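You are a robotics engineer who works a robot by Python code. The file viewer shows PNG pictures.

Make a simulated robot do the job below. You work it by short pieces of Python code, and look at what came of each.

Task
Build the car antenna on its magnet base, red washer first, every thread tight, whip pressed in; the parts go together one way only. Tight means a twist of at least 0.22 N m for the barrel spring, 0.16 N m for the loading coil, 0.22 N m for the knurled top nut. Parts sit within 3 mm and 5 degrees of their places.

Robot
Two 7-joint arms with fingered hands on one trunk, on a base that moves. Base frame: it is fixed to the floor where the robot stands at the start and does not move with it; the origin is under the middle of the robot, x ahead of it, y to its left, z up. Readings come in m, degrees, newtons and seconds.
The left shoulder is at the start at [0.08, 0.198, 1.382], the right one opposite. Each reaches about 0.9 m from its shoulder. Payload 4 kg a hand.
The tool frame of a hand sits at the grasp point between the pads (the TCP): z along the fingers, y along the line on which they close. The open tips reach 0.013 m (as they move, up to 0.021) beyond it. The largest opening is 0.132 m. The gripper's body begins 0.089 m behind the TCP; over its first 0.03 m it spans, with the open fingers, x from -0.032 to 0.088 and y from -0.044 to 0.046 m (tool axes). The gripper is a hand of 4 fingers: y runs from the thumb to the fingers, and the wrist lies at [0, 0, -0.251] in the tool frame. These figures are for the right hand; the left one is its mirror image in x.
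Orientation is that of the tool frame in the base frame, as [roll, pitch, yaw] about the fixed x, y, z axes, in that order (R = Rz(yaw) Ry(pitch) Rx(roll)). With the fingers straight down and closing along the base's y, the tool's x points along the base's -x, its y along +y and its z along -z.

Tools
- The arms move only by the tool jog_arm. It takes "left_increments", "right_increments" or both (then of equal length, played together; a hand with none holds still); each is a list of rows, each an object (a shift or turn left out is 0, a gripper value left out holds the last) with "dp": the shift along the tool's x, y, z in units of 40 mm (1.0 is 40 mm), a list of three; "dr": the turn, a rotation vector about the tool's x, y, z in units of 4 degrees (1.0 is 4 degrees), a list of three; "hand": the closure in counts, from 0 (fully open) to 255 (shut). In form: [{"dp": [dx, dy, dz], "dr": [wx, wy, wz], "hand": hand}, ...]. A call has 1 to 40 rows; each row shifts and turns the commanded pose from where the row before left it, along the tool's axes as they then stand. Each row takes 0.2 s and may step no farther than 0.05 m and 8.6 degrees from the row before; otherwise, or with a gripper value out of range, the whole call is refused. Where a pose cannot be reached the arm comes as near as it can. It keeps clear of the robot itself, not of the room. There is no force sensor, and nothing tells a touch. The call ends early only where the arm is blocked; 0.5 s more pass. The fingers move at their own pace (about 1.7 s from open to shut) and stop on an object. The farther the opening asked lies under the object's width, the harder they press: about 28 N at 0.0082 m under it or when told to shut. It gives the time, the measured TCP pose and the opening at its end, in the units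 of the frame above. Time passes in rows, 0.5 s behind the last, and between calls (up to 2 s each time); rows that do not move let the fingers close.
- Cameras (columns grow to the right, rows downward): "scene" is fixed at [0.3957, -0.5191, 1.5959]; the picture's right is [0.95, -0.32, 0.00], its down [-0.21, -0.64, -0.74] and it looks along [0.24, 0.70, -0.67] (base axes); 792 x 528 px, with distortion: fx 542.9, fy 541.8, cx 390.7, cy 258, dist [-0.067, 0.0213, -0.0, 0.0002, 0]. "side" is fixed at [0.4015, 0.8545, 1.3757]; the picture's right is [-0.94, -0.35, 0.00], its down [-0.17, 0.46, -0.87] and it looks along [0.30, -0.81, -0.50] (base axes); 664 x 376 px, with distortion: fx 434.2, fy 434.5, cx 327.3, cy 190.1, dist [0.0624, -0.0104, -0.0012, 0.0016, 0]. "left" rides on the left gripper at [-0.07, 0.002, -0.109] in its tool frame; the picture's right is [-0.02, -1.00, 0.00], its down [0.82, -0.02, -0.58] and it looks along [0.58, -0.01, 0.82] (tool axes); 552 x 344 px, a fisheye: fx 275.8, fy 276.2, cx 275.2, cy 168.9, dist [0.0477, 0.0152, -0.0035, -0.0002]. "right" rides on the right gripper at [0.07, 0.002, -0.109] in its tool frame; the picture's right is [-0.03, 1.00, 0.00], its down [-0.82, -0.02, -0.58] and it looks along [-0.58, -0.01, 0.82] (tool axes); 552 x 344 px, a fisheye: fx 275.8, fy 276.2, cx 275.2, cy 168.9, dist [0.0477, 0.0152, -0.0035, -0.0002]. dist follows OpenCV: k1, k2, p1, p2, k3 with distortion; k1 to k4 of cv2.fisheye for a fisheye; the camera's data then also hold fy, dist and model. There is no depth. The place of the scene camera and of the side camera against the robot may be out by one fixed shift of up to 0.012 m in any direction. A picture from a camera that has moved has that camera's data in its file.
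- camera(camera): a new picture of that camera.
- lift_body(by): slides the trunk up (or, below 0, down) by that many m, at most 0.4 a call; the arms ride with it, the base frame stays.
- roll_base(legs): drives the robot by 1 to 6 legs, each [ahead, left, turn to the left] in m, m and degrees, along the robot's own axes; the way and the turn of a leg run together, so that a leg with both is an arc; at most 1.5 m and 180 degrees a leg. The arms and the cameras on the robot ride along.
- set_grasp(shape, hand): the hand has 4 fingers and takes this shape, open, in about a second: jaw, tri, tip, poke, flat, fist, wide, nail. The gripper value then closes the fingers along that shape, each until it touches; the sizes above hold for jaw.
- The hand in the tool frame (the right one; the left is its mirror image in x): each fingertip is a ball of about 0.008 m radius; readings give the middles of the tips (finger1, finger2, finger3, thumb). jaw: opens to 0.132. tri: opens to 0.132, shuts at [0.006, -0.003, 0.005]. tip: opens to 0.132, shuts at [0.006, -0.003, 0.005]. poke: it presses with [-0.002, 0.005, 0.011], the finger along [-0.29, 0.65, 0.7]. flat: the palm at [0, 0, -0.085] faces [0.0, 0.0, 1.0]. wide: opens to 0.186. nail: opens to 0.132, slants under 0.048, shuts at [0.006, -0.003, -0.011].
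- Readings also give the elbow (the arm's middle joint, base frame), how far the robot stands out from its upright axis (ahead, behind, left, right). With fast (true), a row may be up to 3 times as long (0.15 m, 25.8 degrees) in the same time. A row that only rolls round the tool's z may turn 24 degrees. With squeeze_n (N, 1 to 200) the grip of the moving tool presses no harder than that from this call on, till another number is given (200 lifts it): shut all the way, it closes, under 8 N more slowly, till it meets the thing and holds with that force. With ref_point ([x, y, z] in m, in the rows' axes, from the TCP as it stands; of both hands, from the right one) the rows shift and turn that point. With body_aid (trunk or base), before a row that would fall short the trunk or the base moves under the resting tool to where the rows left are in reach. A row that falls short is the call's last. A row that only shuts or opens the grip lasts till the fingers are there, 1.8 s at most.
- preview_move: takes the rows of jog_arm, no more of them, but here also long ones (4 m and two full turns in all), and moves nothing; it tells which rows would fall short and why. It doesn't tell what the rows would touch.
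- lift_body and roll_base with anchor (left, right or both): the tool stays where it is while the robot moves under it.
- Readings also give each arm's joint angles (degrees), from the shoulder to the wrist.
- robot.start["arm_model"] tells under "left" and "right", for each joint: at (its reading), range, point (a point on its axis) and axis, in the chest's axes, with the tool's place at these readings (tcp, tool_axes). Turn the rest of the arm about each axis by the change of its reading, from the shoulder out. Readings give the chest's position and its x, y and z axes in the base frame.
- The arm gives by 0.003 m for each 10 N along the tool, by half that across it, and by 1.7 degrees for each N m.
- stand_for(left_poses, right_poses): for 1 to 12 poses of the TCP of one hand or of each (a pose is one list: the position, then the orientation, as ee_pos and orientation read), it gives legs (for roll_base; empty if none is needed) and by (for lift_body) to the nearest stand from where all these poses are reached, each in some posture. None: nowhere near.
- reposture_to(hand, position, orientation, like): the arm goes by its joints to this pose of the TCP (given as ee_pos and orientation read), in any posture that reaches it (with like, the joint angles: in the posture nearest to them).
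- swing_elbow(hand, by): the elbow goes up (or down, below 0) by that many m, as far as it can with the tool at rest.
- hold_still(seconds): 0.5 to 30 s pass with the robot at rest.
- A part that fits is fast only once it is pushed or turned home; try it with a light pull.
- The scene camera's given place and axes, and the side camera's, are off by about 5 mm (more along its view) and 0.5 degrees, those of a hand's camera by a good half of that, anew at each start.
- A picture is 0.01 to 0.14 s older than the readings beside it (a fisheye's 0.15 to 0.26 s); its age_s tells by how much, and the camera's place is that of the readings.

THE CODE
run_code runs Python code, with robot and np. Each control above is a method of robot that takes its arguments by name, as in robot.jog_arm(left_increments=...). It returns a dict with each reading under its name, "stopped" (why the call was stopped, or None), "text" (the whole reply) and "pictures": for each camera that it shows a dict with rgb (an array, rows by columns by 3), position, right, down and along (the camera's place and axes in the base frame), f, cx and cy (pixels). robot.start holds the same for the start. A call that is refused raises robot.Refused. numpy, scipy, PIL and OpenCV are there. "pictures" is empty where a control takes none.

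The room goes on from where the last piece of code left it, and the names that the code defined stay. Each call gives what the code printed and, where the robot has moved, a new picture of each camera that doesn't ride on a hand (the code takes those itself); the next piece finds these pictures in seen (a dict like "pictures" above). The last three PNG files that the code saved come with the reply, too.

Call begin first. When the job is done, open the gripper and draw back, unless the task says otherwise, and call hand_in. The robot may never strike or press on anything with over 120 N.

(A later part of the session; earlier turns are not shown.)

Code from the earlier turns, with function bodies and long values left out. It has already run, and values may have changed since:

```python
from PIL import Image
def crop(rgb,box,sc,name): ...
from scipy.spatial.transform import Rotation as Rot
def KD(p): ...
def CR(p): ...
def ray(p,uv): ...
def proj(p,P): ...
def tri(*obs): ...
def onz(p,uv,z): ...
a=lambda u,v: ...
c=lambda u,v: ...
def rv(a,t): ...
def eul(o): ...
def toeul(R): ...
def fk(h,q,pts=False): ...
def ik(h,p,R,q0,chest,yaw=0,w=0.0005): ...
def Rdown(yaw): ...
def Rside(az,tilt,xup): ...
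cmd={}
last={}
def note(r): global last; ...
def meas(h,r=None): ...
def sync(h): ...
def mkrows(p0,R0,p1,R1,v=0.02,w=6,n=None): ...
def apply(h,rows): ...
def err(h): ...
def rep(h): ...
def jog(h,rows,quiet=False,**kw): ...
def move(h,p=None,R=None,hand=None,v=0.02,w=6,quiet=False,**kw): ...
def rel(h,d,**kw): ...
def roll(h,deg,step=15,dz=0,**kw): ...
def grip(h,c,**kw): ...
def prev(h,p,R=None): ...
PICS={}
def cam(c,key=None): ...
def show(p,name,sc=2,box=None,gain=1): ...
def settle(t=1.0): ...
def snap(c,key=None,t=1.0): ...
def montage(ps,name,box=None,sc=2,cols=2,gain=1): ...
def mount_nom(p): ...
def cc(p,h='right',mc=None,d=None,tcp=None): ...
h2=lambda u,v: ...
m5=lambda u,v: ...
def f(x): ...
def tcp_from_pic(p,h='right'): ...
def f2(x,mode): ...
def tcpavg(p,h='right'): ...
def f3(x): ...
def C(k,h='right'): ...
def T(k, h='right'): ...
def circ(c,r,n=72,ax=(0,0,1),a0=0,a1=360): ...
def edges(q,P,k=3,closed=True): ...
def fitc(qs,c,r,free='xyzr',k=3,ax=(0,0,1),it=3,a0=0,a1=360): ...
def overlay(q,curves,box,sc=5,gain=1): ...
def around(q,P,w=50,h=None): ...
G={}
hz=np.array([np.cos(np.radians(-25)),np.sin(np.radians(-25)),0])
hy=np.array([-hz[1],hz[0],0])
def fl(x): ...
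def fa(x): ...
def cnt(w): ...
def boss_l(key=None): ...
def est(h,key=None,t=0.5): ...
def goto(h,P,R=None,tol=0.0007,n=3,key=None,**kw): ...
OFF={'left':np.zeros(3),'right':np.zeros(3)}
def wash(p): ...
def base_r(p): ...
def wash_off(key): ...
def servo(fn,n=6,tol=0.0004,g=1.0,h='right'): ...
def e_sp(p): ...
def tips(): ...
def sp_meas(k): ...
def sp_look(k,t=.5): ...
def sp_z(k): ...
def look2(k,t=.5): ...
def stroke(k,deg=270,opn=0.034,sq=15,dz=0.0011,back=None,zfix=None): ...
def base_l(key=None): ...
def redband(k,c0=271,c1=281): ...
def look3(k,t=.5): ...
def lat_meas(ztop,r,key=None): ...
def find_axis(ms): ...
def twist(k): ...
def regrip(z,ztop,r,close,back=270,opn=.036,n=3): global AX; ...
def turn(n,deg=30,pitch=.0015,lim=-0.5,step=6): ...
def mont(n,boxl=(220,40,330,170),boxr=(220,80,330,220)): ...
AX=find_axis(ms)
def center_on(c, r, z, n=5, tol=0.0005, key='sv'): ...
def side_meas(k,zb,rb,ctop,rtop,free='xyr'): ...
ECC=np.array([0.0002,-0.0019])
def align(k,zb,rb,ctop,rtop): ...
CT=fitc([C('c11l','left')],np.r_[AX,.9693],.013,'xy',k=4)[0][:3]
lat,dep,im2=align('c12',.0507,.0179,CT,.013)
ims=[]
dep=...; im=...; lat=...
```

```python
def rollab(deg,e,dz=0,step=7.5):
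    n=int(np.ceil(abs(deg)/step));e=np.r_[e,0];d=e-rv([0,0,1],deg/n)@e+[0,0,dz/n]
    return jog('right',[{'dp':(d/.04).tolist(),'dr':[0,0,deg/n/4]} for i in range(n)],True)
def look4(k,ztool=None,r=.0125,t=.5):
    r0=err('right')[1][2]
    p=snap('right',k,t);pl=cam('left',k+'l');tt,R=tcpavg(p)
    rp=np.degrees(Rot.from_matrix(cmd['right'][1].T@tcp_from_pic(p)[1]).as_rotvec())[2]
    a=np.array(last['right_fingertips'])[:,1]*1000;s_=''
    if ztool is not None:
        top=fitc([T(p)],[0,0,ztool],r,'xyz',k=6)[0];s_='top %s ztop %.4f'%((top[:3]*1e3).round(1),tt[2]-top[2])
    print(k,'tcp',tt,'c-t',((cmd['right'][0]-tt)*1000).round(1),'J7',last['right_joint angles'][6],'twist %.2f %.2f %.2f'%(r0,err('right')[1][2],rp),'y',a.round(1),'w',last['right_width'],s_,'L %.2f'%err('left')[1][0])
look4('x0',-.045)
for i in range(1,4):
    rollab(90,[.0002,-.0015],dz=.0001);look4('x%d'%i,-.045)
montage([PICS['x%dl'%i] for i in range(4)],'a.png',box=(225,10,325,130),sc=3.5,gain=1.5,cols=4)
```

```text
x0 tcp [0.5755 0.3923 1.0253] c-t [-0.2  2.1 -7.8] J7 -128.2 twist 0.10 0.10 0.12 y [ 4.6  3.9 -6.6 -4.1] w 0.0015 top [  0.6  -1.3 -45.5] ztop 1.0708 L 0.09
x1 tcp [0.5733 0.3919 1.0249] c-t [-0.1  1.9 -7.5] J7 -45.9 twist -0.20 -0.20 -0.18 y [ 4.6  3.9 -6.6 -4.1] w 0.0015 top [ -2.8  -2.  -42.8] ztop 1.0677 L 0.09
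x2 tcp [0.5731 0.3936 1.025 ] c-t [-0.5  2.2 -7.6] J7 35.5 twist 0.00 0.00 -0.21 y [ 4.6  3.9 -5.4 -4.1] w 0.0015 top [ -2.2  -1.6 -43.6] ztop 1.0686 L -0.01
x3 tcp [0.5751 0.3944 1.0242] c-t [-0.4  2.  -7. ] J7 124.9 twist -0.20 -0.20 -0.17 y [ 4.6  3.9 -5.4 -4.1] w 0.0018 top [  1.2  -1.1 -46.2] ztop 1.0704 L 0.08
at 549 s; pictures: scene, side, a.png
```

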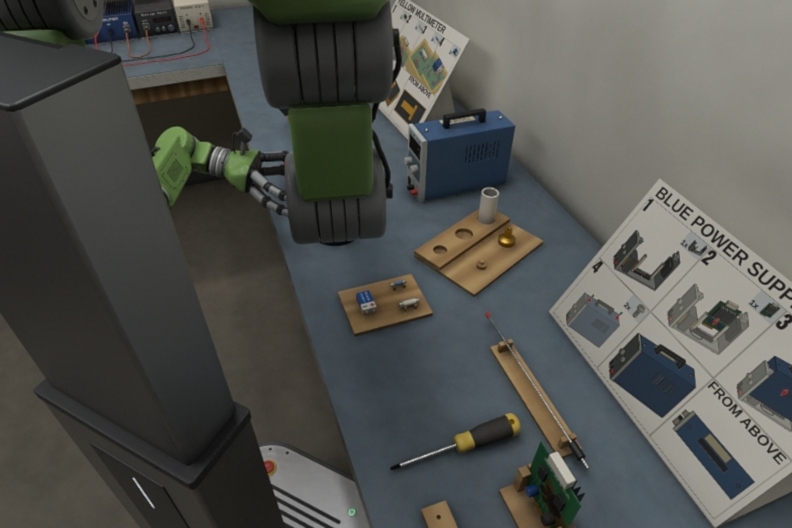

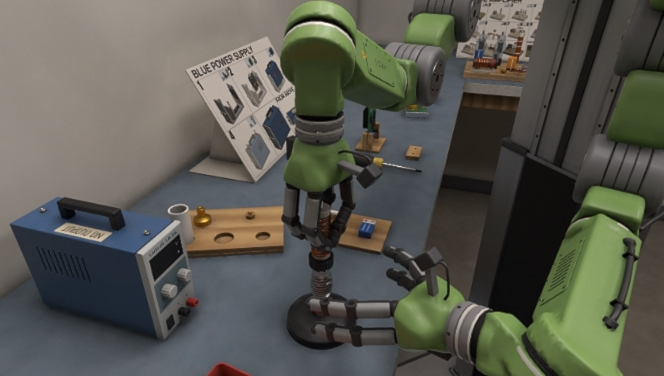

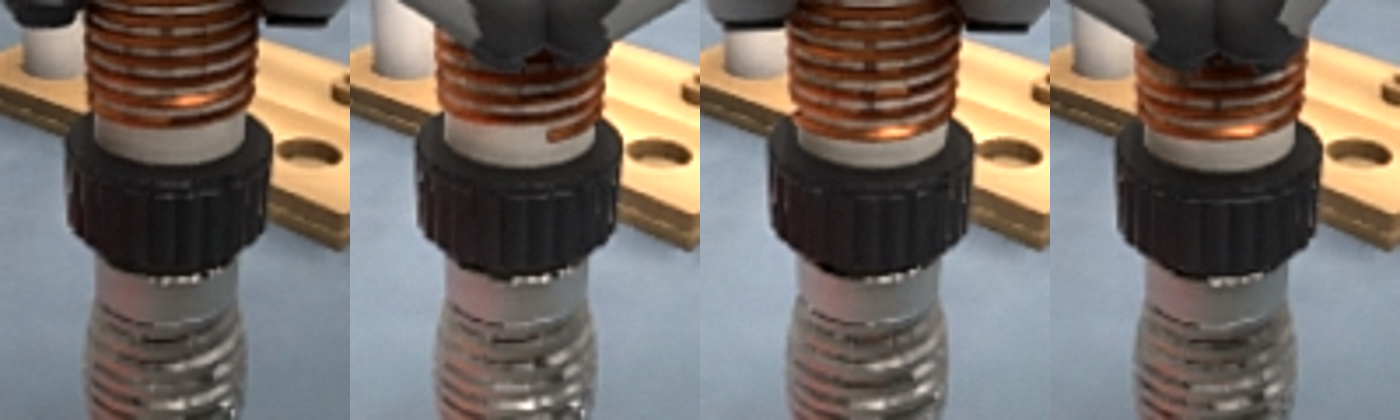

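```python
def flange_gap(k):
    # row of flange top edge (light former -> black) minus row of a spring feature is hard; use the flange's lower edge against the cap
    q=C(k+'l','left');a=q['rgb'].astype(float).mean(2)
    u,v=proj(q,np.r_[AX,.975])[0].round().astype(int)
    col=a[v-40:v+40,u-5:u+6].mean(1);f=np.interp(np.arange(0,79,.05),np.arange(80),col);i=np.where(f<48)[0]
    seg=np.split(i,np.where(np.diff(i)>1)[0]+1);sg=max(seg,key=len)
    return float(round(v-40+sg[0]*.05,2)),float(round(v-40+sg[-1]*.05,2))
for k in['d5','d6','d7','x0','x1','x2','x3']: print(k,flange_gap(k))
def regrip2(z,ztop,r,close,back=270,opn=.032,n=3,ztool=None):
    global AX
    grip('right',cnt(opn),quiet=True)
    ms=[lat_meas(ztop,r)]
    for i in range(n):
        roll('right',-back/n,step=20,quiet=True);ms.append(lat_meas(ztop,r))
    AX=find_axis(ms)
    center_on(np.r_[AX,ztop],r,z,n=3,tol=0.0008)
    grip('right',close,quiet=True);look4('x0',z-ztop,r,1)
regrip2(1.025,1.069,.0125,250)
for i in range(1,4):
    roll('right',90,step=10,dz=.0003,quiet=True);look4('x%d'%i,-.044);print('    ',flange_gap('x%d'%i))
montage([PICS['x%dl'%i] for i in range(4)],'a.png',box=(225,10,325,130),sc=3.5,gain=1.5,cols=4)
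```

```text
d5 (56.3, 88.35)
d6 (56.3, 88.45)
d7 (56.55, 88.5)
x0 (56.4, 88.6)
x1 (57.3, 88.7)
x2 (57.45, 88.65)
x3 (58.35, 88.85)
axis [0.5746 0.3936] single fits [[0.5759, 0.3928, 1.069, 0.013], [0.5745, 0.3941, 1.069, 0.0124], [0.5725, 0.3946, 1.069, 0.0124], [0.5748, 0.3934, 1.069, 0.0124]]
  tool ex cam -1.70 map -1.56, ey cam 0.05 map -0.17, z 1.0205
  tool ex cam -2.73 map 0.01, ey cam 0.54 map -0.13, z 1.0251
  tool ex cam 0.32 map 0.84, ey cam -0.09 map 1.01, z 1.0244
x0 tcp [0.5744 0.3927 1.0248] c-t [-0.1  1.7 -4.5] J7 -125.4 twist -0.00 -0.00 -0.06 y [ 7.6  6.5 -6.8 -7. ] w 0.0032 top [  0.2  -0.  -45.6] ztop 1.0704 L 0.19
x1 tcp [0.5742 0.3929 1.025 ] c-t [ 0.2  1.4 -4.9] J7 -42.5 twist 0.10 0.10 0.03 y [ 7.4  8.3 -7.9 -9.6] w 0.0016 top [ -2.2  -0.8 -42.9] ztop 1.0679 L 0.19
     (58.25, 88.85)
x2 tcp [0.5746 0.3932 1.0252] c-t [-0.3  1.1 -5.5] J7 37.7 twist 0.10 0.10 -0.05 y [ 8.2  9.3 -8.4 -7.7] w 0.0025 top [ -1.9   0.1 -43.4] ztop 1.0686 L 0.19
     (58.25, 88.1)
x3 tcp [0.574  0.3918 1.0251] c-t [ 0.4  2.5 -5.7] J7 124.7 twist 0.10 -0.10 -0.11 y [ 9.9 10.5 -8.2 -7.7] w 0.0026 top [  0.5   1.4 -44.7] ztop 1.0699 L 0.09
     (59.2, 90.45)
at 570 s; pictures: scene, side, a.png
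```

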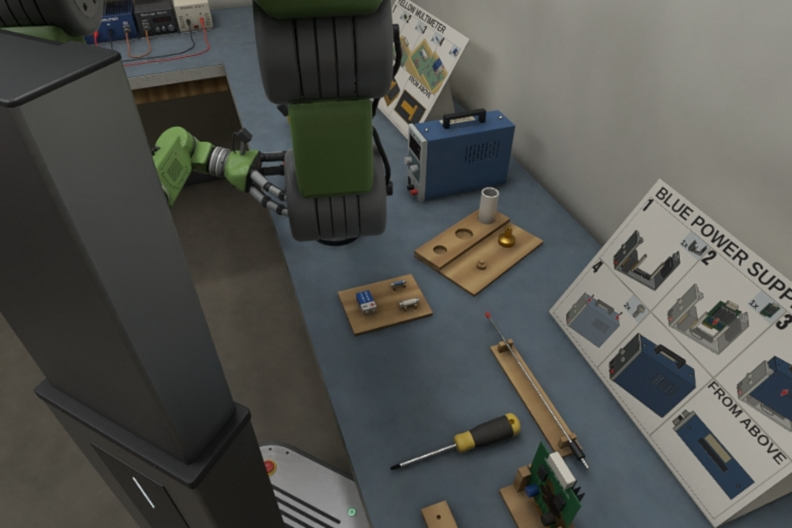

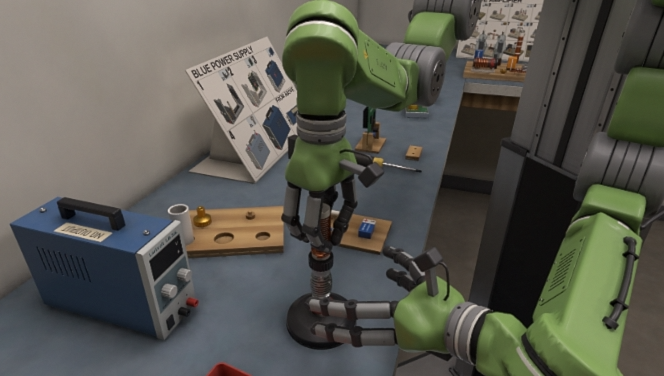

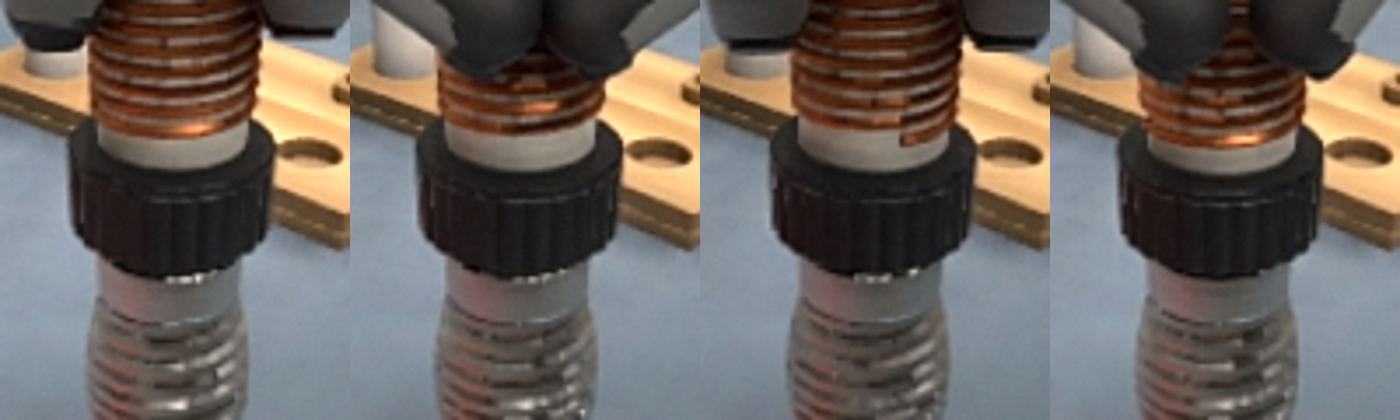

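```python
def coil_stroke(ztop,n=3,deg=90):
    regrip2(1.023,ztop,.0125,252,n=2 if False else 3)
    for i in range(1,n+1):
        roll('right',deg,step=10,dz=.0003*deg/90,quiet=True);look4('x%d'%i,1.023-ztop);print('    ',flange_gap('x%d'%i))
        if twist('x%d'%i)<-.35: break
    return [PICS['x%dl'%j] for j in range(i+1)]
a_=coil_stroke(1.0685)
b_=coil_stroke(1.0675) if len(a_)==4 and twist('x3')>-.35 else []
montage(a_+b_,'a.png',box=(225,10,325,130),sc=3.5,gain=1.5,cols=4)
```

```text
axis [0.5748 0.3935] single fits [[0.5757, 0.3932, 1.0685, 0.0125], [0.5749, 0.394, 1.0685, 0.0126], [0.5742, 0.3937, 1.0685, 0.0122], [0.5747, 0.3932, 1.0685, 0.0125]]
  tool ex cam 1.41 map 1.90, ey cam -0.65 map -0.76, z 1.0243
  tool ex cam -0.66 map 0.13, ey cam 0.75 map 0.33, z 1.0242
  tool ex cam -0.31 map 0.75, ey cam -0.16 map 0.73, z 1.0220
x0 tcp [0.5746 0.3933 1.0206] c-t [ 0.1  1.9 -2.9] J7 -125.2 twist 0.40 0.30 0.27 y [ 5.8  3.8 -4.8 -3.3] w 0.0 top [  0.1  -0.5 -47.6] ztop 1.0682 L -0.01
x1 tcp [0.5747 0.3942 1.0215] c-t [ 0.   1.  -4.1] J7 -42.7 twist -0.10 -0.30 -0.18 y [ 5.8  3.8 -5.1 -3.3] w 0.0 top [ -1.6  -1.2 -45.6] ztop 1.0670 L 0.09
     (58.8, 89.8)
x2 tcp [0.575  0.3939 1.0226] c-t [-0.3  1.4 -5.5] J7 37.6 twist 0.20 0.00 0.13 y [ 5.8  3.8 -5.1 -3.3] w 0.0 top [ -0.3  -0.8 -46.5] ztop 1.0690 L 0.09
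     (58.3, 88.05)
x3 tcp [0.5734 0.3941 1.0218] c-t [ 1.3  1.1 -5. ] J7 124.5 twist -0.10 -0.20 -0.20 y [ 5.8  3.8 -5.1 -3.3] w 0.0 top [ -0.7  -0.8 -46.2] ztop 1.0681 L -0.01
     (60.9, 91.35)
axis [0.573  0.3939] single fits [[0.5735, 0.3938, 1.0675, 0.0125], [0.5735, 0.3947, 1.0675, 0.0126], [0.5719, 0.3941, 1.0675, 0.0123], [0.5722, 0.3924, 1.0675, 0.0126]]
  tool ex cam -1.54 map 0.38, ey cam -1.85 map -1.65, z 1.0222
  tool ex cam -2.49 map 0.08, ey cam -1.36 map -1.57, z 1.0237
  tool ex cam -0.16 map 2.22, ey cam -0.13 map -0.35, z 1.0228
  tool ex cam -0.99 map 1.79, ey cam 0.14 map 0.38, z 1.0232
x0 tcp [0.5736 0.3924 1.0213] c-t [-1.2  3.1 -4.3] J7 -125.5 twist -0.00 0.10 0.00 y [ 5.4  5.2 -5.4 -4.2] w 0.0036 top [  0.5  -0.2 -47. ] ztop 1.0683 L -0.01
x1 tcp [0.5719 0.393  1.0226] c-t [ 0.5  2.5 -5.9] J7 -43.0 twist -0.20 -0.20 -0.22 y [ 6.5  5.1 -4.6 -4. ] w 0.0001 top [ -2.   -0.6 -43.7] ztop 1.0662 L 0.09
     (61.8, 90.8)
x2 tcp [0.5727 0.3933 1.0218] c-t [-0.3  2.2 -5.4] J7 37.3 twist -0.00 -0.00 0.04 y [ 6.5  5.1 -4.6 -3.4] w 0.0001 top [ -1.9  -0.5 -44. ] ztop 1.0658 L -0.01
     (61.85, 91.5)
x3 tcp [0.5734 0.3927 1.0221] c-t [-1.1  2.8 -5.9] J7 124.7 twist 0.10 0.20 0.07 y [ 6.5  5.1 -4.6 -3.4] w 0.0001 top [  0.4  -0.3 -45.6] ztop 1.0676 L 0.09
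     (62.6, 91.75)
at 613 s; pictures: scene, side, a.png
```

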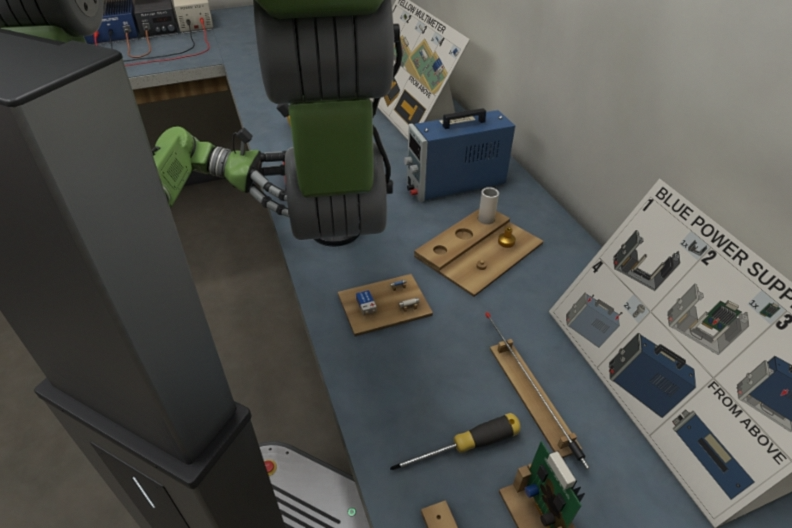

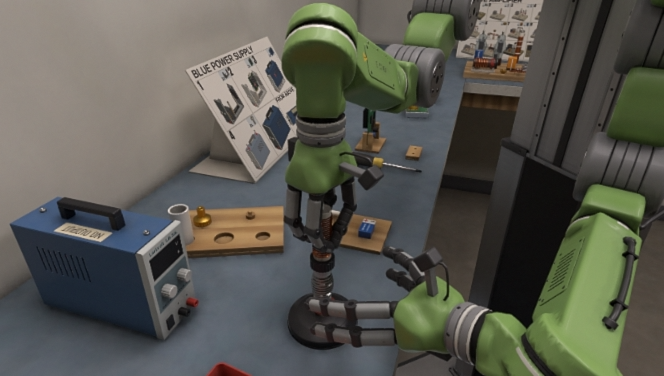

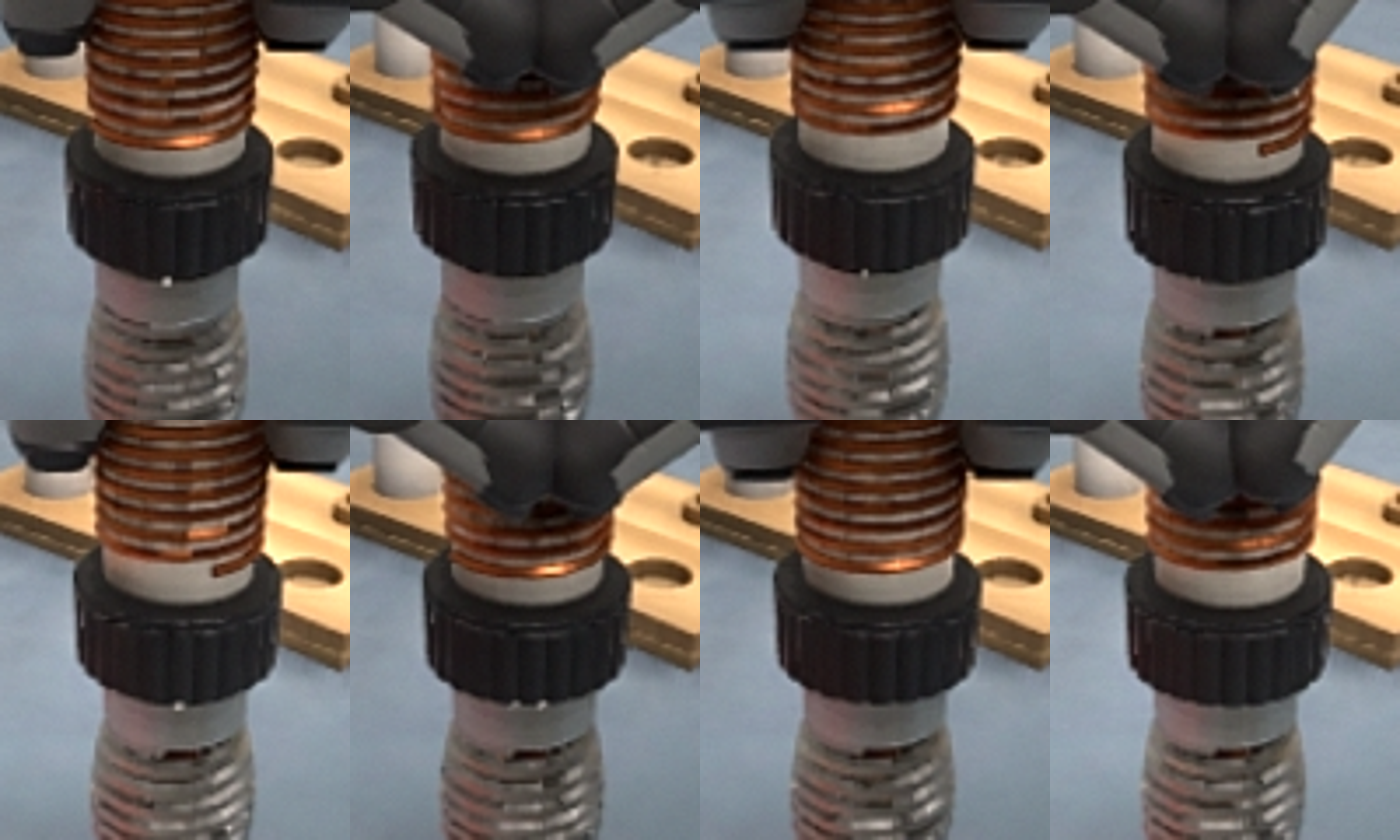

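```python
grip('right',cnt(.032),quiet=True)
ms=[lat_meas(1.0665,.0125)];roll('right',-90,step=20,quiet=True);ms.append(lat_meas(1.0665,.0125));AX=find_axis(ms)
def hold_base():
    move('left',np.r_[AX,0.90]-0.04*hz,v=0.012,quiet=True)
    move('left',np.r_[AX,0.888]+0.001*hz,v=0.006,quiet=True)
    for i in range(2):
        p=snap('left','l12',.5);t,R=tcpavg(p,'left');b=base_l()
        ah=(b[0][:3]-(t+R@[.018,0,.005]))@hz;lt=(b[0][:3]-t)@hy;print('base ahead %.1f lat %.1f z %.4f'%(ah*1e3,lt*1e3,t[2]),b)
        if abs(ah-.0015)<.0015 and abs(lt)<.001 and abs(t[2]-.888)<.001: break
        rel('left',(ah-.0015)*hz+lt*hy+np.array([0,0,.888-t[2]]),v=.002,quiet=True)
    grip('left',cnt(.111),quiet=True);grip('left',cnt(.090),quiet=True);settle(1.0);print(last['left_fingertips'],last['left_width']);rep('left')
hold_base()
regrip2(1.022,1.0665,.0125,254,back=180,n=2)
for i in range(1,10):
    roll('right',30,step=6,dz=.0001,quiet=True);look4('x%d'%i,-.045)
    if twist('x%d'%i)<-.35: break
montage([PICS['x%d'%j] for j in range(i+1)],'a.png',box=(220,110,330,270),sc=2.6,gain=1.6,cols=5)
montage([PICS['x%dl'%j] for j in range(i+1)],'b.png',box=(220,30,330,190),sc=2.6,gain=1.6,cols=5)
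```

```text
axis [0.5733 0.3926] single fits [[0.5748, 0.3921, 1.0665, 0.0126], [0.5737, 0.3936, 1.0665, 0.0125]]
base ahead 0.9 lat 0.7 z 0.8887 (array([0.5745, 0.392 , 0.8715, 0.0538]), 0.24, 65)
[[-0.0171, 0.0532, 0.0053], [0.0177, 0.058, 0.0035], [0.0176, -0.0582, 0.0048], [-0.0178, -0.0518, 0.0053]] 0.0938
left pos [0.5726 0.3914 0.8888] ori [179.8, 75.2, 154.5] err mm [-1.6 -0.8  0.8] deg [ 0.28 -0.2   0.13] w 0.0938 q [ 16.  -9.  13.  65. 107. -98.  10.] t 626.3
axis [0.573  0.3927] single fits [[0.573, 0.3942, 1.0665, 0.0126], [0.5725, 0.3929, 1.0665, 0.0124], [0.5731, 0.3917, 1.0665, 0.0128]]
  tool ex cam -2.83 map -1.33, ey cam 0.97 map 0.52, z 1.0230
  tool ex cam -1.85 map 1.23, ey cam 0.17 map 0.10, z 1.0232
  tool ex cam -1.86 map 0.21, ey cam 0.27 map -0.14, z 1.0220
  tool ex cam -1.16 map 0.67, ey cam -0.86 map -0.38, z 1.0224
x0 tcp [0.5742 0.3908 1.0204] c-t [-1.7  2.3 -5.9] J7 -124.7 twist 0.00 0.20 0.21 y [ 5.8  4.  -6.4 -3.5] w 0.0003 top [  0.3  -0.8 -46.8] ztop 1.0673 L 0.19
x1 tcp [0.5733 0.3907 1.0204] c-t [-0.8  2.4 -6. ] J7 -96.9 twist 0.00 0.00 -0.08 y [ 5.8  4.  -6.4 -3.5] w 0.0003 top [  0.2  -1.  -46.8] ztop 1.0672 L 0.19
x2 tcp [0.573  0.3898 1.0208] c-t [-0.5  3.2 -6.4] J7 -69.4 twist 0.10 0.00 0.02 y [ 5.8  4.  -6.4 -3.9] w 0.0003 top [ -6.4  -1.2 -41.2] ztop 1.0619 L 0.19
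x3 tcp [0.5714 0.3905 1.0212] c-t [ 1.1  2.6 -6.9] J7 -41.6 twist 0.10 0.10 0.15 y [ 5.8  4.  -6.4 -3.1] w 0.0003 top [ -2.3  -1.7 -44.6] ztop 1.0659 L 0.09
x4 tcp [0.5716 0.3908 1.0214] c-t [ 0.9  2.2 -7.2] J7 -14.7 twist 0.00 0.00 -0.01 y [ 5.8  4.  -6.4 -3.1] w 0.0003 top [ -0.   -1.1 -46.3] ztop 1.0677 L 0.28
x5 tcp [0.572  0.3906 1.0209] c-t [ 0.5  2.4 -6.8] J7 12.1 twist 0.20 0.20 0.24 y [ 5.8  4.  -6.4 -3.1] w 0.0003 top [  0.4  -1.1 -46.4] ztop 1.0673 L 0.17
x6 tcp [0.5728 0.3906 1.0219] c-t [-0.2  2.4 -7.9] J7 38.5 twist 0.10 0.10 0.11 y [ 5.8  4.  -6.4 -3.1] w 0.0003 top [  0.2  -1.4 -46.2] ztop 1.0680 L -0.05
x7 tcp [0.5735 0.3919 1.0205] c-t [-1.   1.1 -6.6] J7 64.3 twist 0.10 0.10 0.12 y [ 5.8  4.  -6.4 -3.1] w 0.0003 top [ -0.2  -1.5 -46. ] ztop 1.0664 L 0.06
x8 tcp [0.5734 0.3911 1.0207] c-t [-0.9  1.9 -6.9] J7 95.0 twist 0.10 0.10 0.13 y [ 5.8  4.  -6.4 -3.1] w 0.0003 top [ -0.4  -1.6 -45.9] ztop 1.0666 L -0.14
x9 tcp [0.5732 0.3914 1.0203] c-t [-0.7  1.7 -6.7] J7 125.0 twist 0.30 0.30 0.21 y [ 5.8  4.  -6.4 -3.1] w 0.0003 top [ -1.1  -1.  -45.7] ztop 1.0660 L 0.07
at 655 s; pictures: scene, side, a.png, b.png
```

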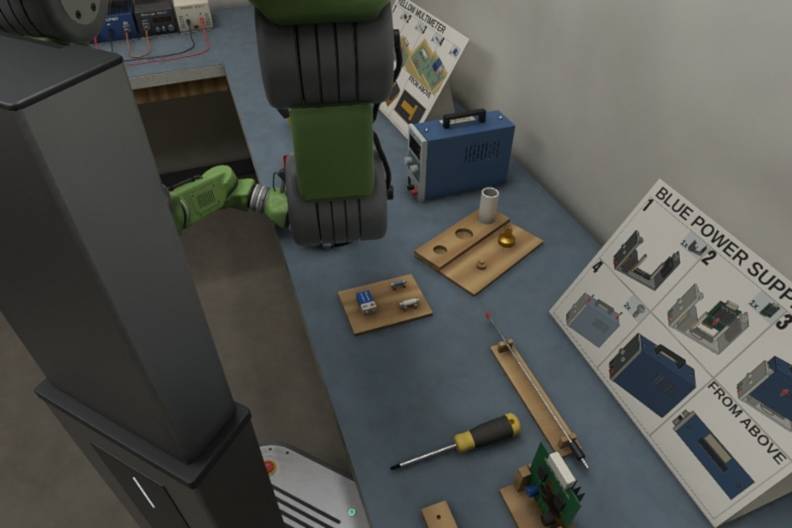

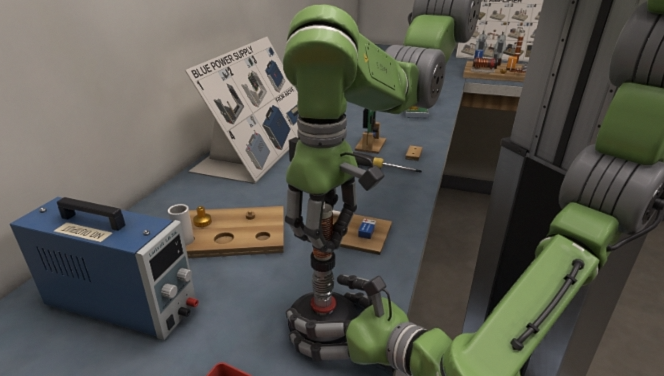

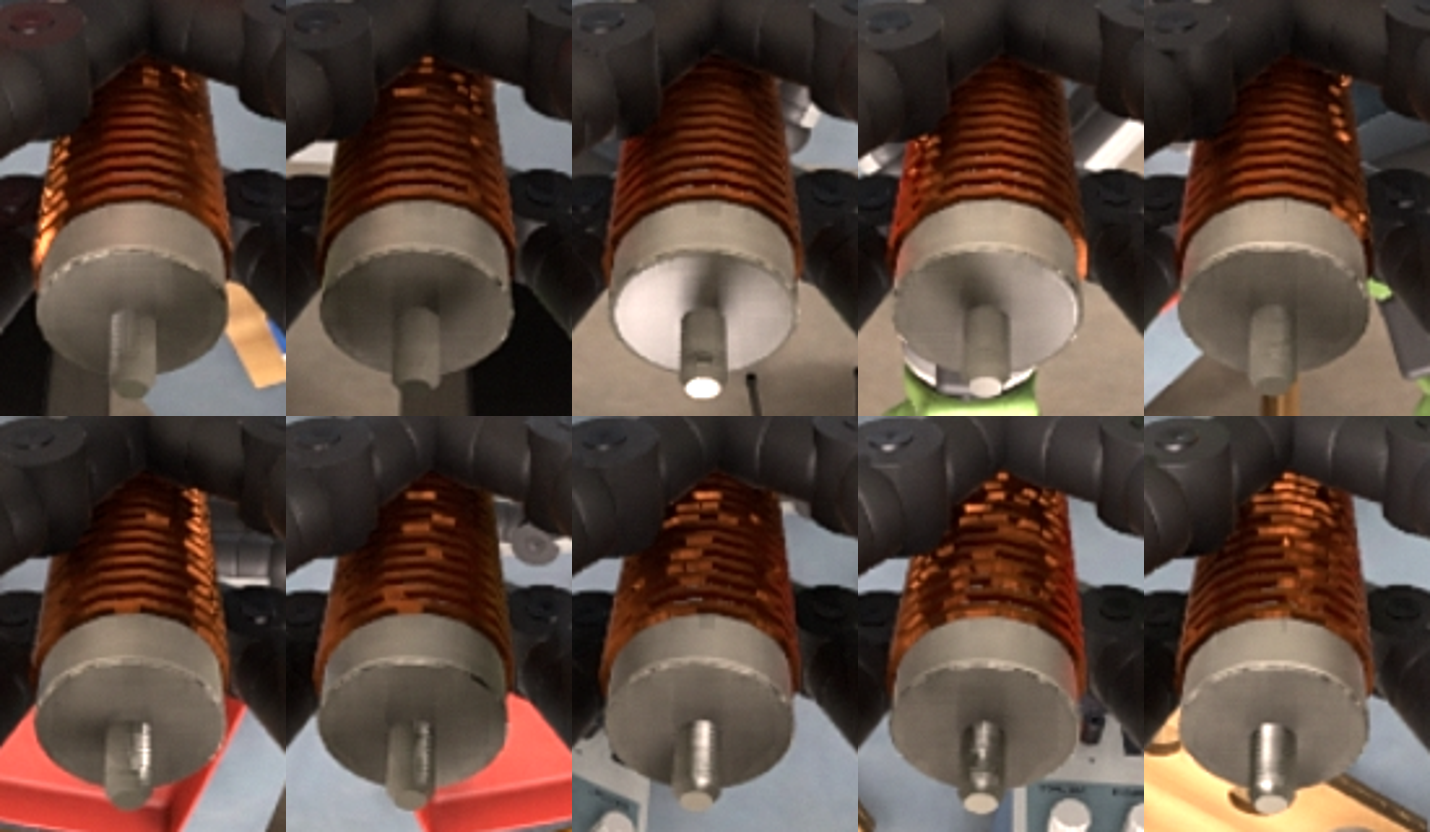

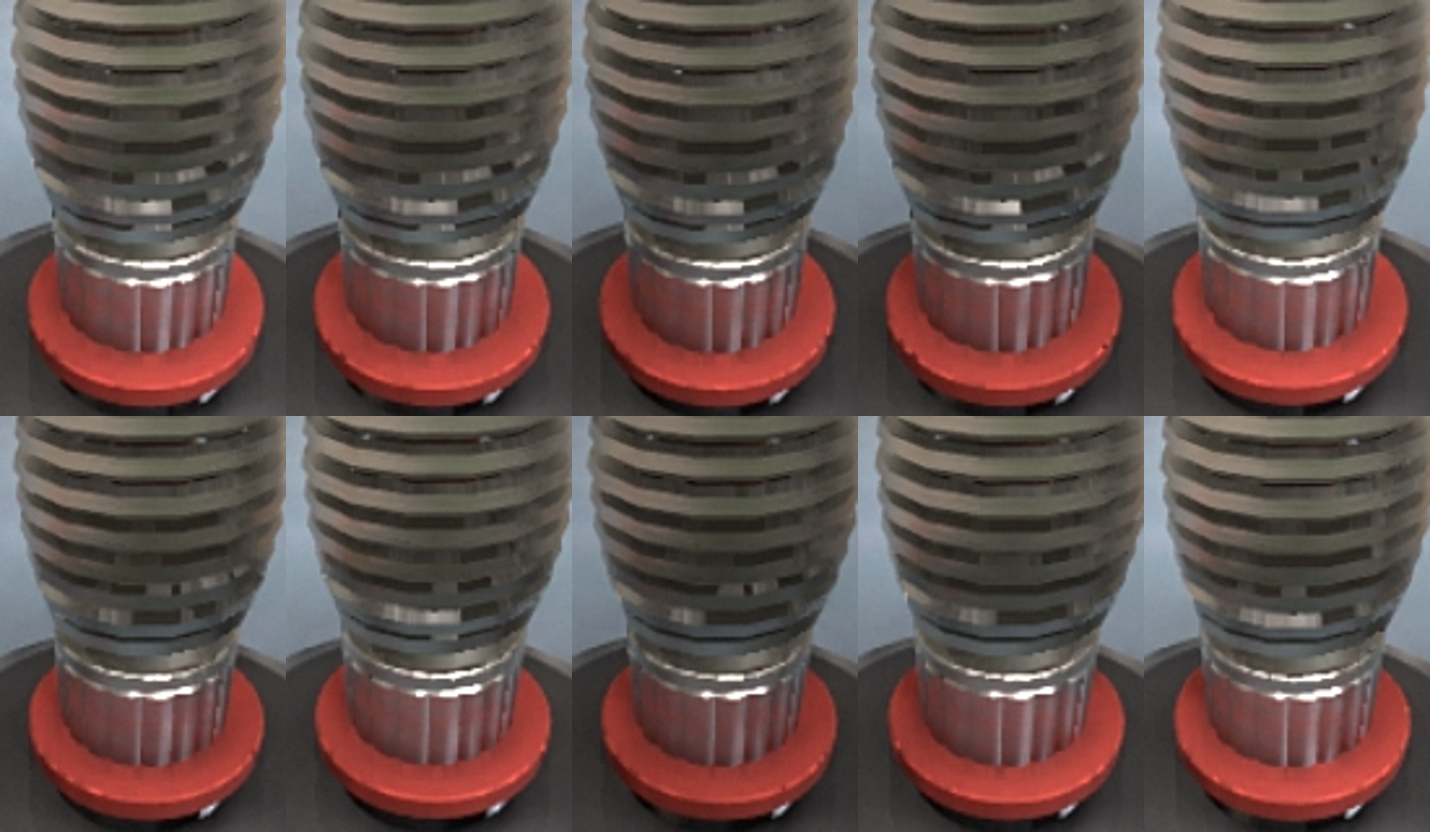

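```python
regrip2(1.021,1.0658,.0125,254)
for i in range(1,10):
    roll('right',30,step=6,dz=.0001,quiet=True);look4('x%d'%i,-.045)
    if twist('x%d'%i)<-.25: break
montage([PICS['x%d'%j] for j in range(i+1)],'a.png',box=(220,110,330,270),sc=2.6,gain=1.6,cols=5)
```

```text
axis [0.5731 0.3912] single fits [[0.574, 0.3907, 1.0658, 0.0126], [0.573, 0.3929, 1.0658, 0.0125], [0.5698, 0.3927, 1.0658, 0.0124], [0.5737, 0.3909, 1.0658, 0.0126]]
  tool ex cam -0.17 map -0.04, ey cam 0.97 map 0.30, z 1.0240
  tool ex cam -0.46 map -0.18, ey cam -0.29 map -0.56, z 1.0191
  tool ex cam -0.72 map 0.18, ey cam -0.24 map 0.38, z 1.0212
x0 tcp [0.573  0.3899 1.0193] c-t [-0.1  2.7 -6.4] J7 -125.4 twist 0.20 0.20 0.14 y [ 4.4  3.5 -6.5 -5.5] w 0.0024 top [ -0.3  -1.1 -47.3] ztop 1.0666 L -0.13
x1 tcp [0.5738 0.3903 1.0205] c-t [-0.9  2.3 -7.7] J7 -98.2 twist -0.10 -0.20 -0.21 y [ 5.5  4.1 -6.6 -3.7] w 0.0 top [ -1.7  -1.4 -44.8] ztop 1.0653 L 0.10
x2 tcp [0.5729 0.3898 1.0201] c-t [-0.1  2.9 -7.4] J7 -70.4 twist -0.10 -0.10 -0.14 y [ 5.5  4.1 -6.6 -3.7] w 0.0 top [ -2.8  -0.8 -43.8] ztop 1.0638 L -0.00
x3 tcp [0.5731 0.3903 1.0206] c-t [-0.3  2.3 -8. ] J7 -43.0 twist 0.00 0.00 -0.08 y [ 5.5  4.1 -6.6 -3.7] w 0.0 top [ -1.1  -1.9 -44.5] ztop 1.0651 L -0.10
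x4 tcp [0.572 0.391 1.021] c-t [ 0.8  1.7 -8.5] J7 -15.7 twist 0.00 -0.20 -0.22 y [ 5.5  4.1 -6.6 -3.7] w 0.0 top [  0.1  -1.6 -45.8] ztop 1.0668 L 0.10
x5 tcp [0.5723 0.3905 1.0206] c-t [ 0.5  2.1 -8.3] J7 12.0 twist -0.10 -0.30 -0.23 y [ 5.5  4.1 -6.6 -3.7] w 0.0 top [  1.3  -1.5 -46.5] ztop 1.0671 L -0.12
at 678 s; pictures: scene, side, a.png
```

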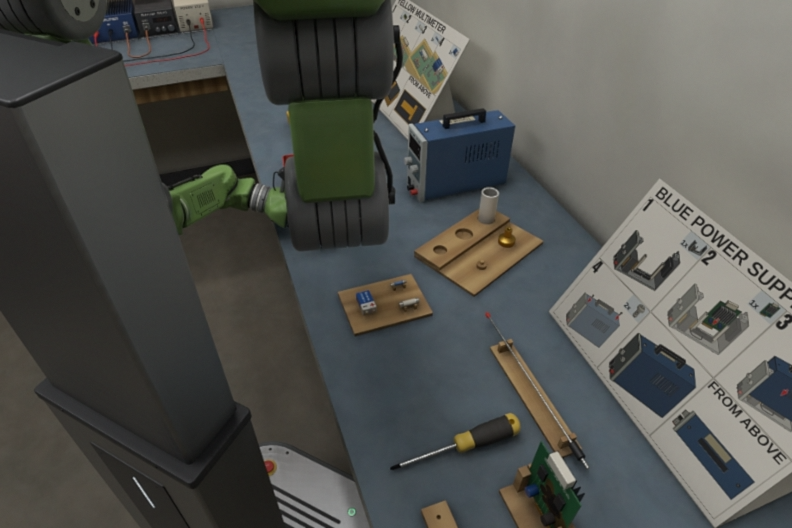

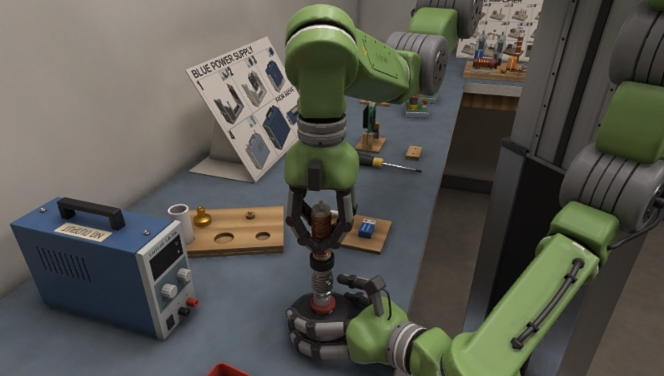

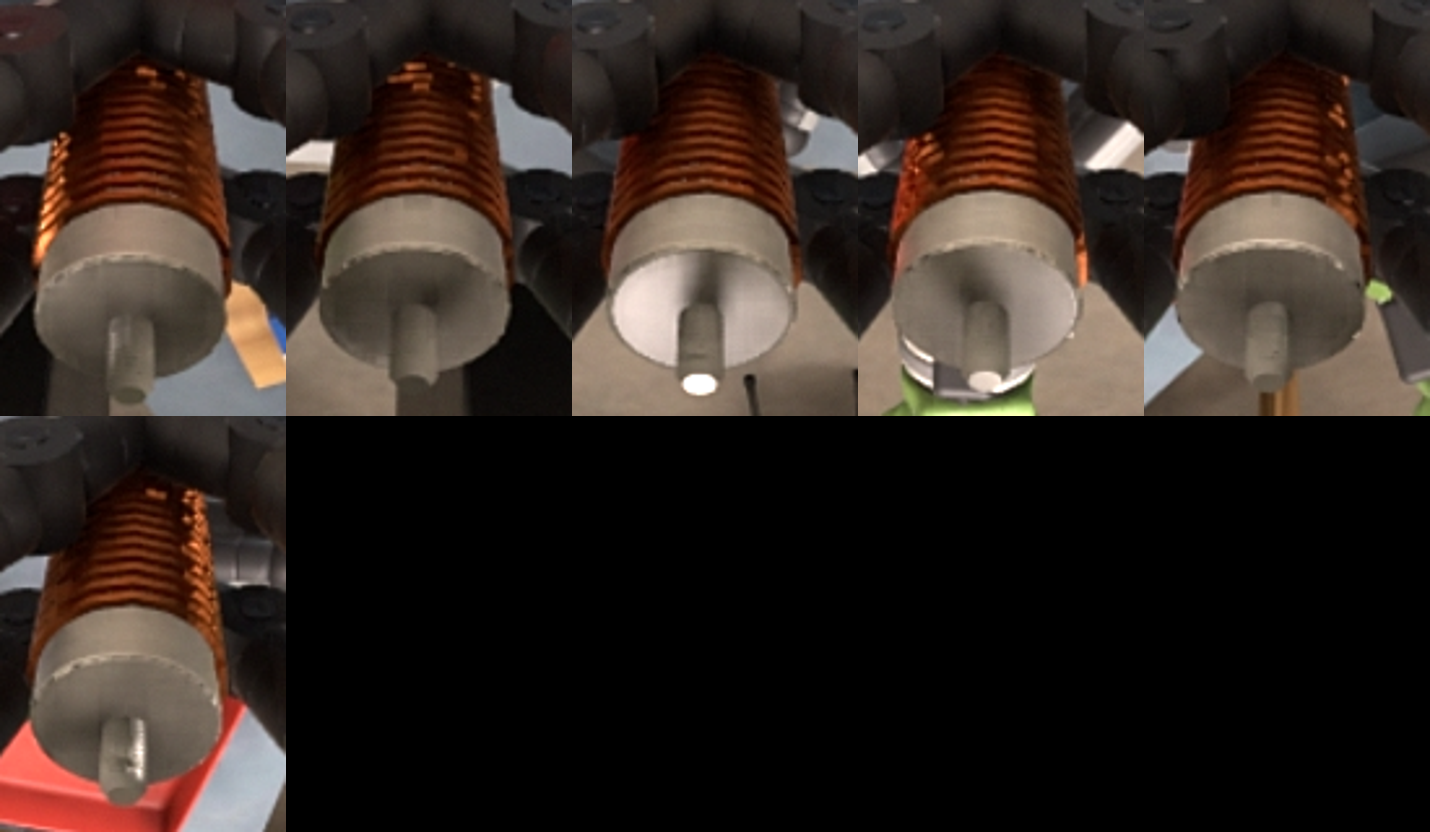

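```python
for i in range(0,8):
    roll('right',15,step=5,quiet=True);look4('x%d'%i,-.045)
    if twist('x%d'%i)<-.5: break
montage([PICS['x%d'%j] for j in range(i+1)],'a.png',box=(220,110,330,270),sc=2.6,gain=1.6,cols=5)
```

```text
x0 tcp [0.5729 0.3907 1.0212] c-t [-0.   2.  -8.9] J7 25.2 twist -0.30 -0.30 -0.46 y [ 4.5  4.1 -5.  -4.9] w 0.0 top [ -1.2  -2.1 -44.5] ztop 1.0658 L 0.07
x1 tcp [0.5736 0.3913 1.02  ] c-t [-0.8  1.3 -7.6] J7 38.4 twist -0.30 -0.30 -0.43 y [ 4.5  4.1 -5.  -4.9] w 0.0 top [  0.4  -1.7 -45.9] ztop 1.0659 L 0.26
x2 tcp [0.5735 0.3916 1.0202] c-t [-0.6  1.  -7.8] J7 51.5 twist -0.70 -0.70 -0.66 y [ 4.5  4.5 -3.6 -4.9] w 0.0 top [ -1.3  -1.5 -45.1] ztop 1.0653 L 0.44
at 682 s; pictures: scene, side, a.png
```

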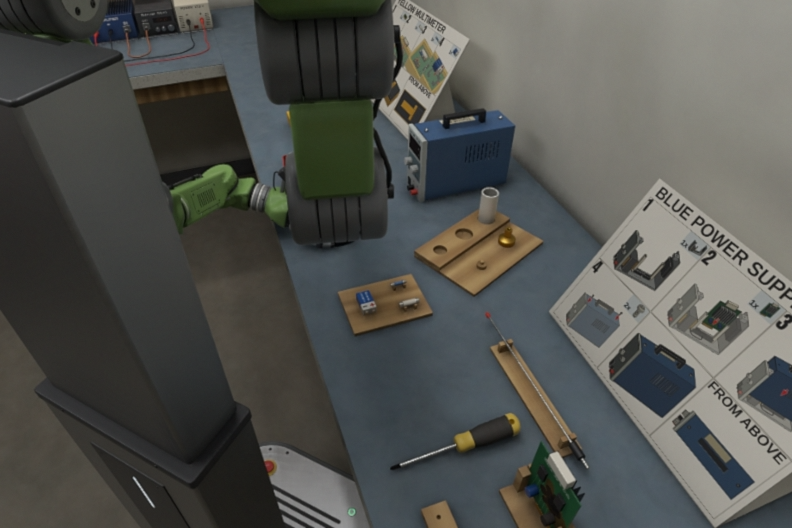

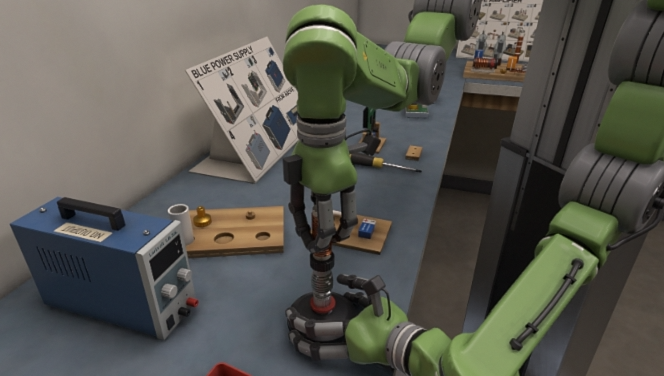

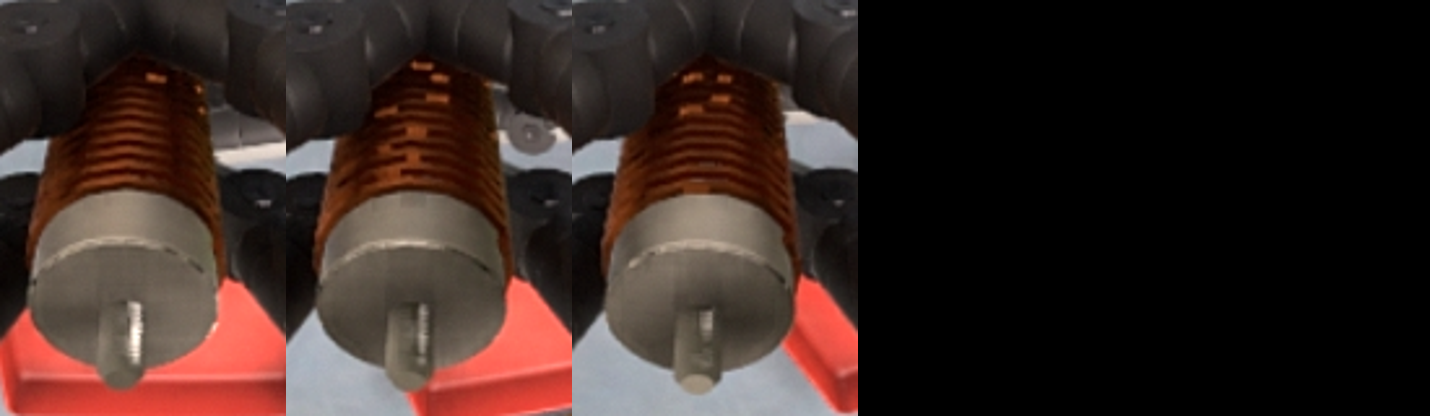

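```python
roll('right',-0.7,quiet=True)
grip('right',cnt(.04),quiet=True)
grip('left',0,quiet=True)
move('right',np.r_[AX,1.105]+OFF['right'],v=0.012,quiet=True)
az=np.degrees(np.arctan2(cmd['right'][1][1,0],cmd['right'][1][0,0]));print(az)
ms=[lat_meas(1.065,.0125,'v5')]
for i in range(2):
    roll('right',-75,step=20,quiet=True);ms.append(lat_meas(1.065,.0125,'v%d'%(6+i)))
rep('right')
AX=find_axis(ms)
CTOP=fitc([C(k) for k in['v5','v6','v7']],np.r_[AX,1.065],.0125,'xyzr');print(CTOP)
move('left',np.r_[AX,0.90]-0.04*hz,v=0.008,quiet=True)
move('left',np.r_[AX,0.975]-0.07*hz,v=0.012)
prev('left',np.r_[AX,1.07]-0.07*hz)
print(last['chest position'],last['trunk travel left (down, up)'])
```

```text
-124.29999999999995
right pos [0.5731 0.3912 1.1052] ori [179.7, -0.2, 25.7] err mm [-0.2 -1.5  8.5] deg [-0.3  0.2  0. ] w 0.0418 q [-35.  -9.  90.  31. 121. 146. -95.] t 692.1
axis [0.5769 0.391 ] single fits [[0.5767, 0.391, 1.065, 0.0125], [0.5765, 0.3916, 1.065, 0.0126], [0.5757, 0.3903, 1.065, 0.0127]]
(array([0.5764, 0.3906, 1.0663, 0.0125]), 0.28, 183)
left pos [0.5115 0.4206 0.9764] ori [179.7, 74.9, 154.6] err mm [-2.  -0.   1.4] deg [0.09 0.1  0.1 ] w 0.1321 q [  30.  -17.   20.   81.  116. -121.   33.] t 695.8
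every row is in reach
left fingertips at the last pose, as now bent (base frame): [[0.552, 0.484, 1.087], [0.544, 0.487, 1.052], [0.481, 0.353, 1.052], [0.489, 0.349, 1.087]]
[0.2946, 0.0393, 1.4324] [-0.842, -0.002]
at 696 s; pictures: scene, side
```

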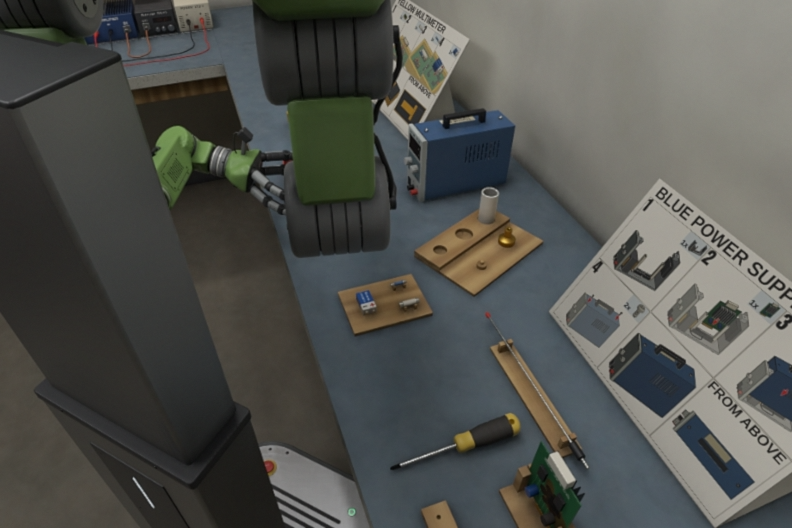

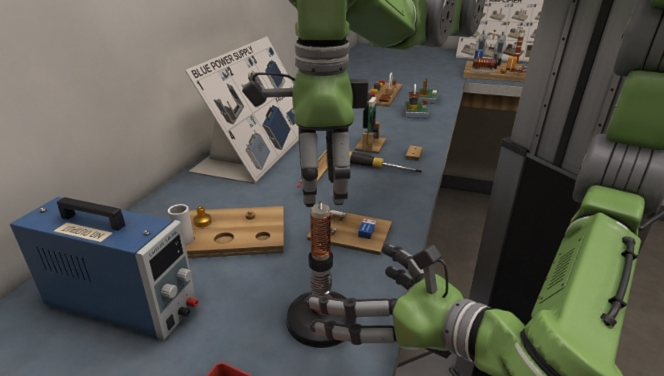

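```python
AX=np.array([.5765,.3908])
SL=G['slv'][0]
move('right',np.r_[AX,1.115]+OFF['right'],quiet=True)
move('right',np.array([.68,.33,1.115])+OFF['right'],Rdown(295),quiet=True,hand=cnt(.05))
move('right',np.array([.80,.29,1.06])+OFF['right'],Rdown(205),quiet=True)
move('left',np.r_[AX,1.07]-0.07*hz,v=0.012)
p=goto('right',[SL[0],SL[1],0.985],key='e1',tol=0.001,n=1)
x=fitc([C(k) for k in['e1','c1','r1','r2']],SL[:3],SL[3],'xyzr',k=2);print(x);SL=x[0]
print('inner',fitc([C(k) for k in['e1','c1','r2']],SL[:3],.0148,'xyr',k=1.5))
Image.fromarray(overlay(C(p),[circ(SL[:3],SL[3],36),circ(np.r_[SL[:2],.8767],.018,36)],(160,30,400,260),4,1.2)).save('b.png')
pl=cam('left','e1l');show(pl,'a.png')
```

```text
left pos [0.5115 0.421  1.0714] ori [179.8, 75.0, 154.7] err mm [-1.6  0.6  1.4] deg [ 0.09 -0.    0.08] w 0.1321 q [  30.  -23.   31.   94.  123. -128.   54.] t 706.9
right at [0.8899 0.3063 0.9859] err [ 0.  -1.2  0.9] off [-1.1  2.5 -8.3] tries 1 tilt [-0.03  0.09  0.28] q [  4.  22.  36.  44. 135. 127.  61.]
(array([0.8909, 0.3085, 0.947 , 0.0179]), 0.25, 224)
inner (array([0.8907, 0.3082, 0.947 , 0.015 ]), 0.23, 212)
at 711 s; pictures: scene, side, b.png, a.png
```

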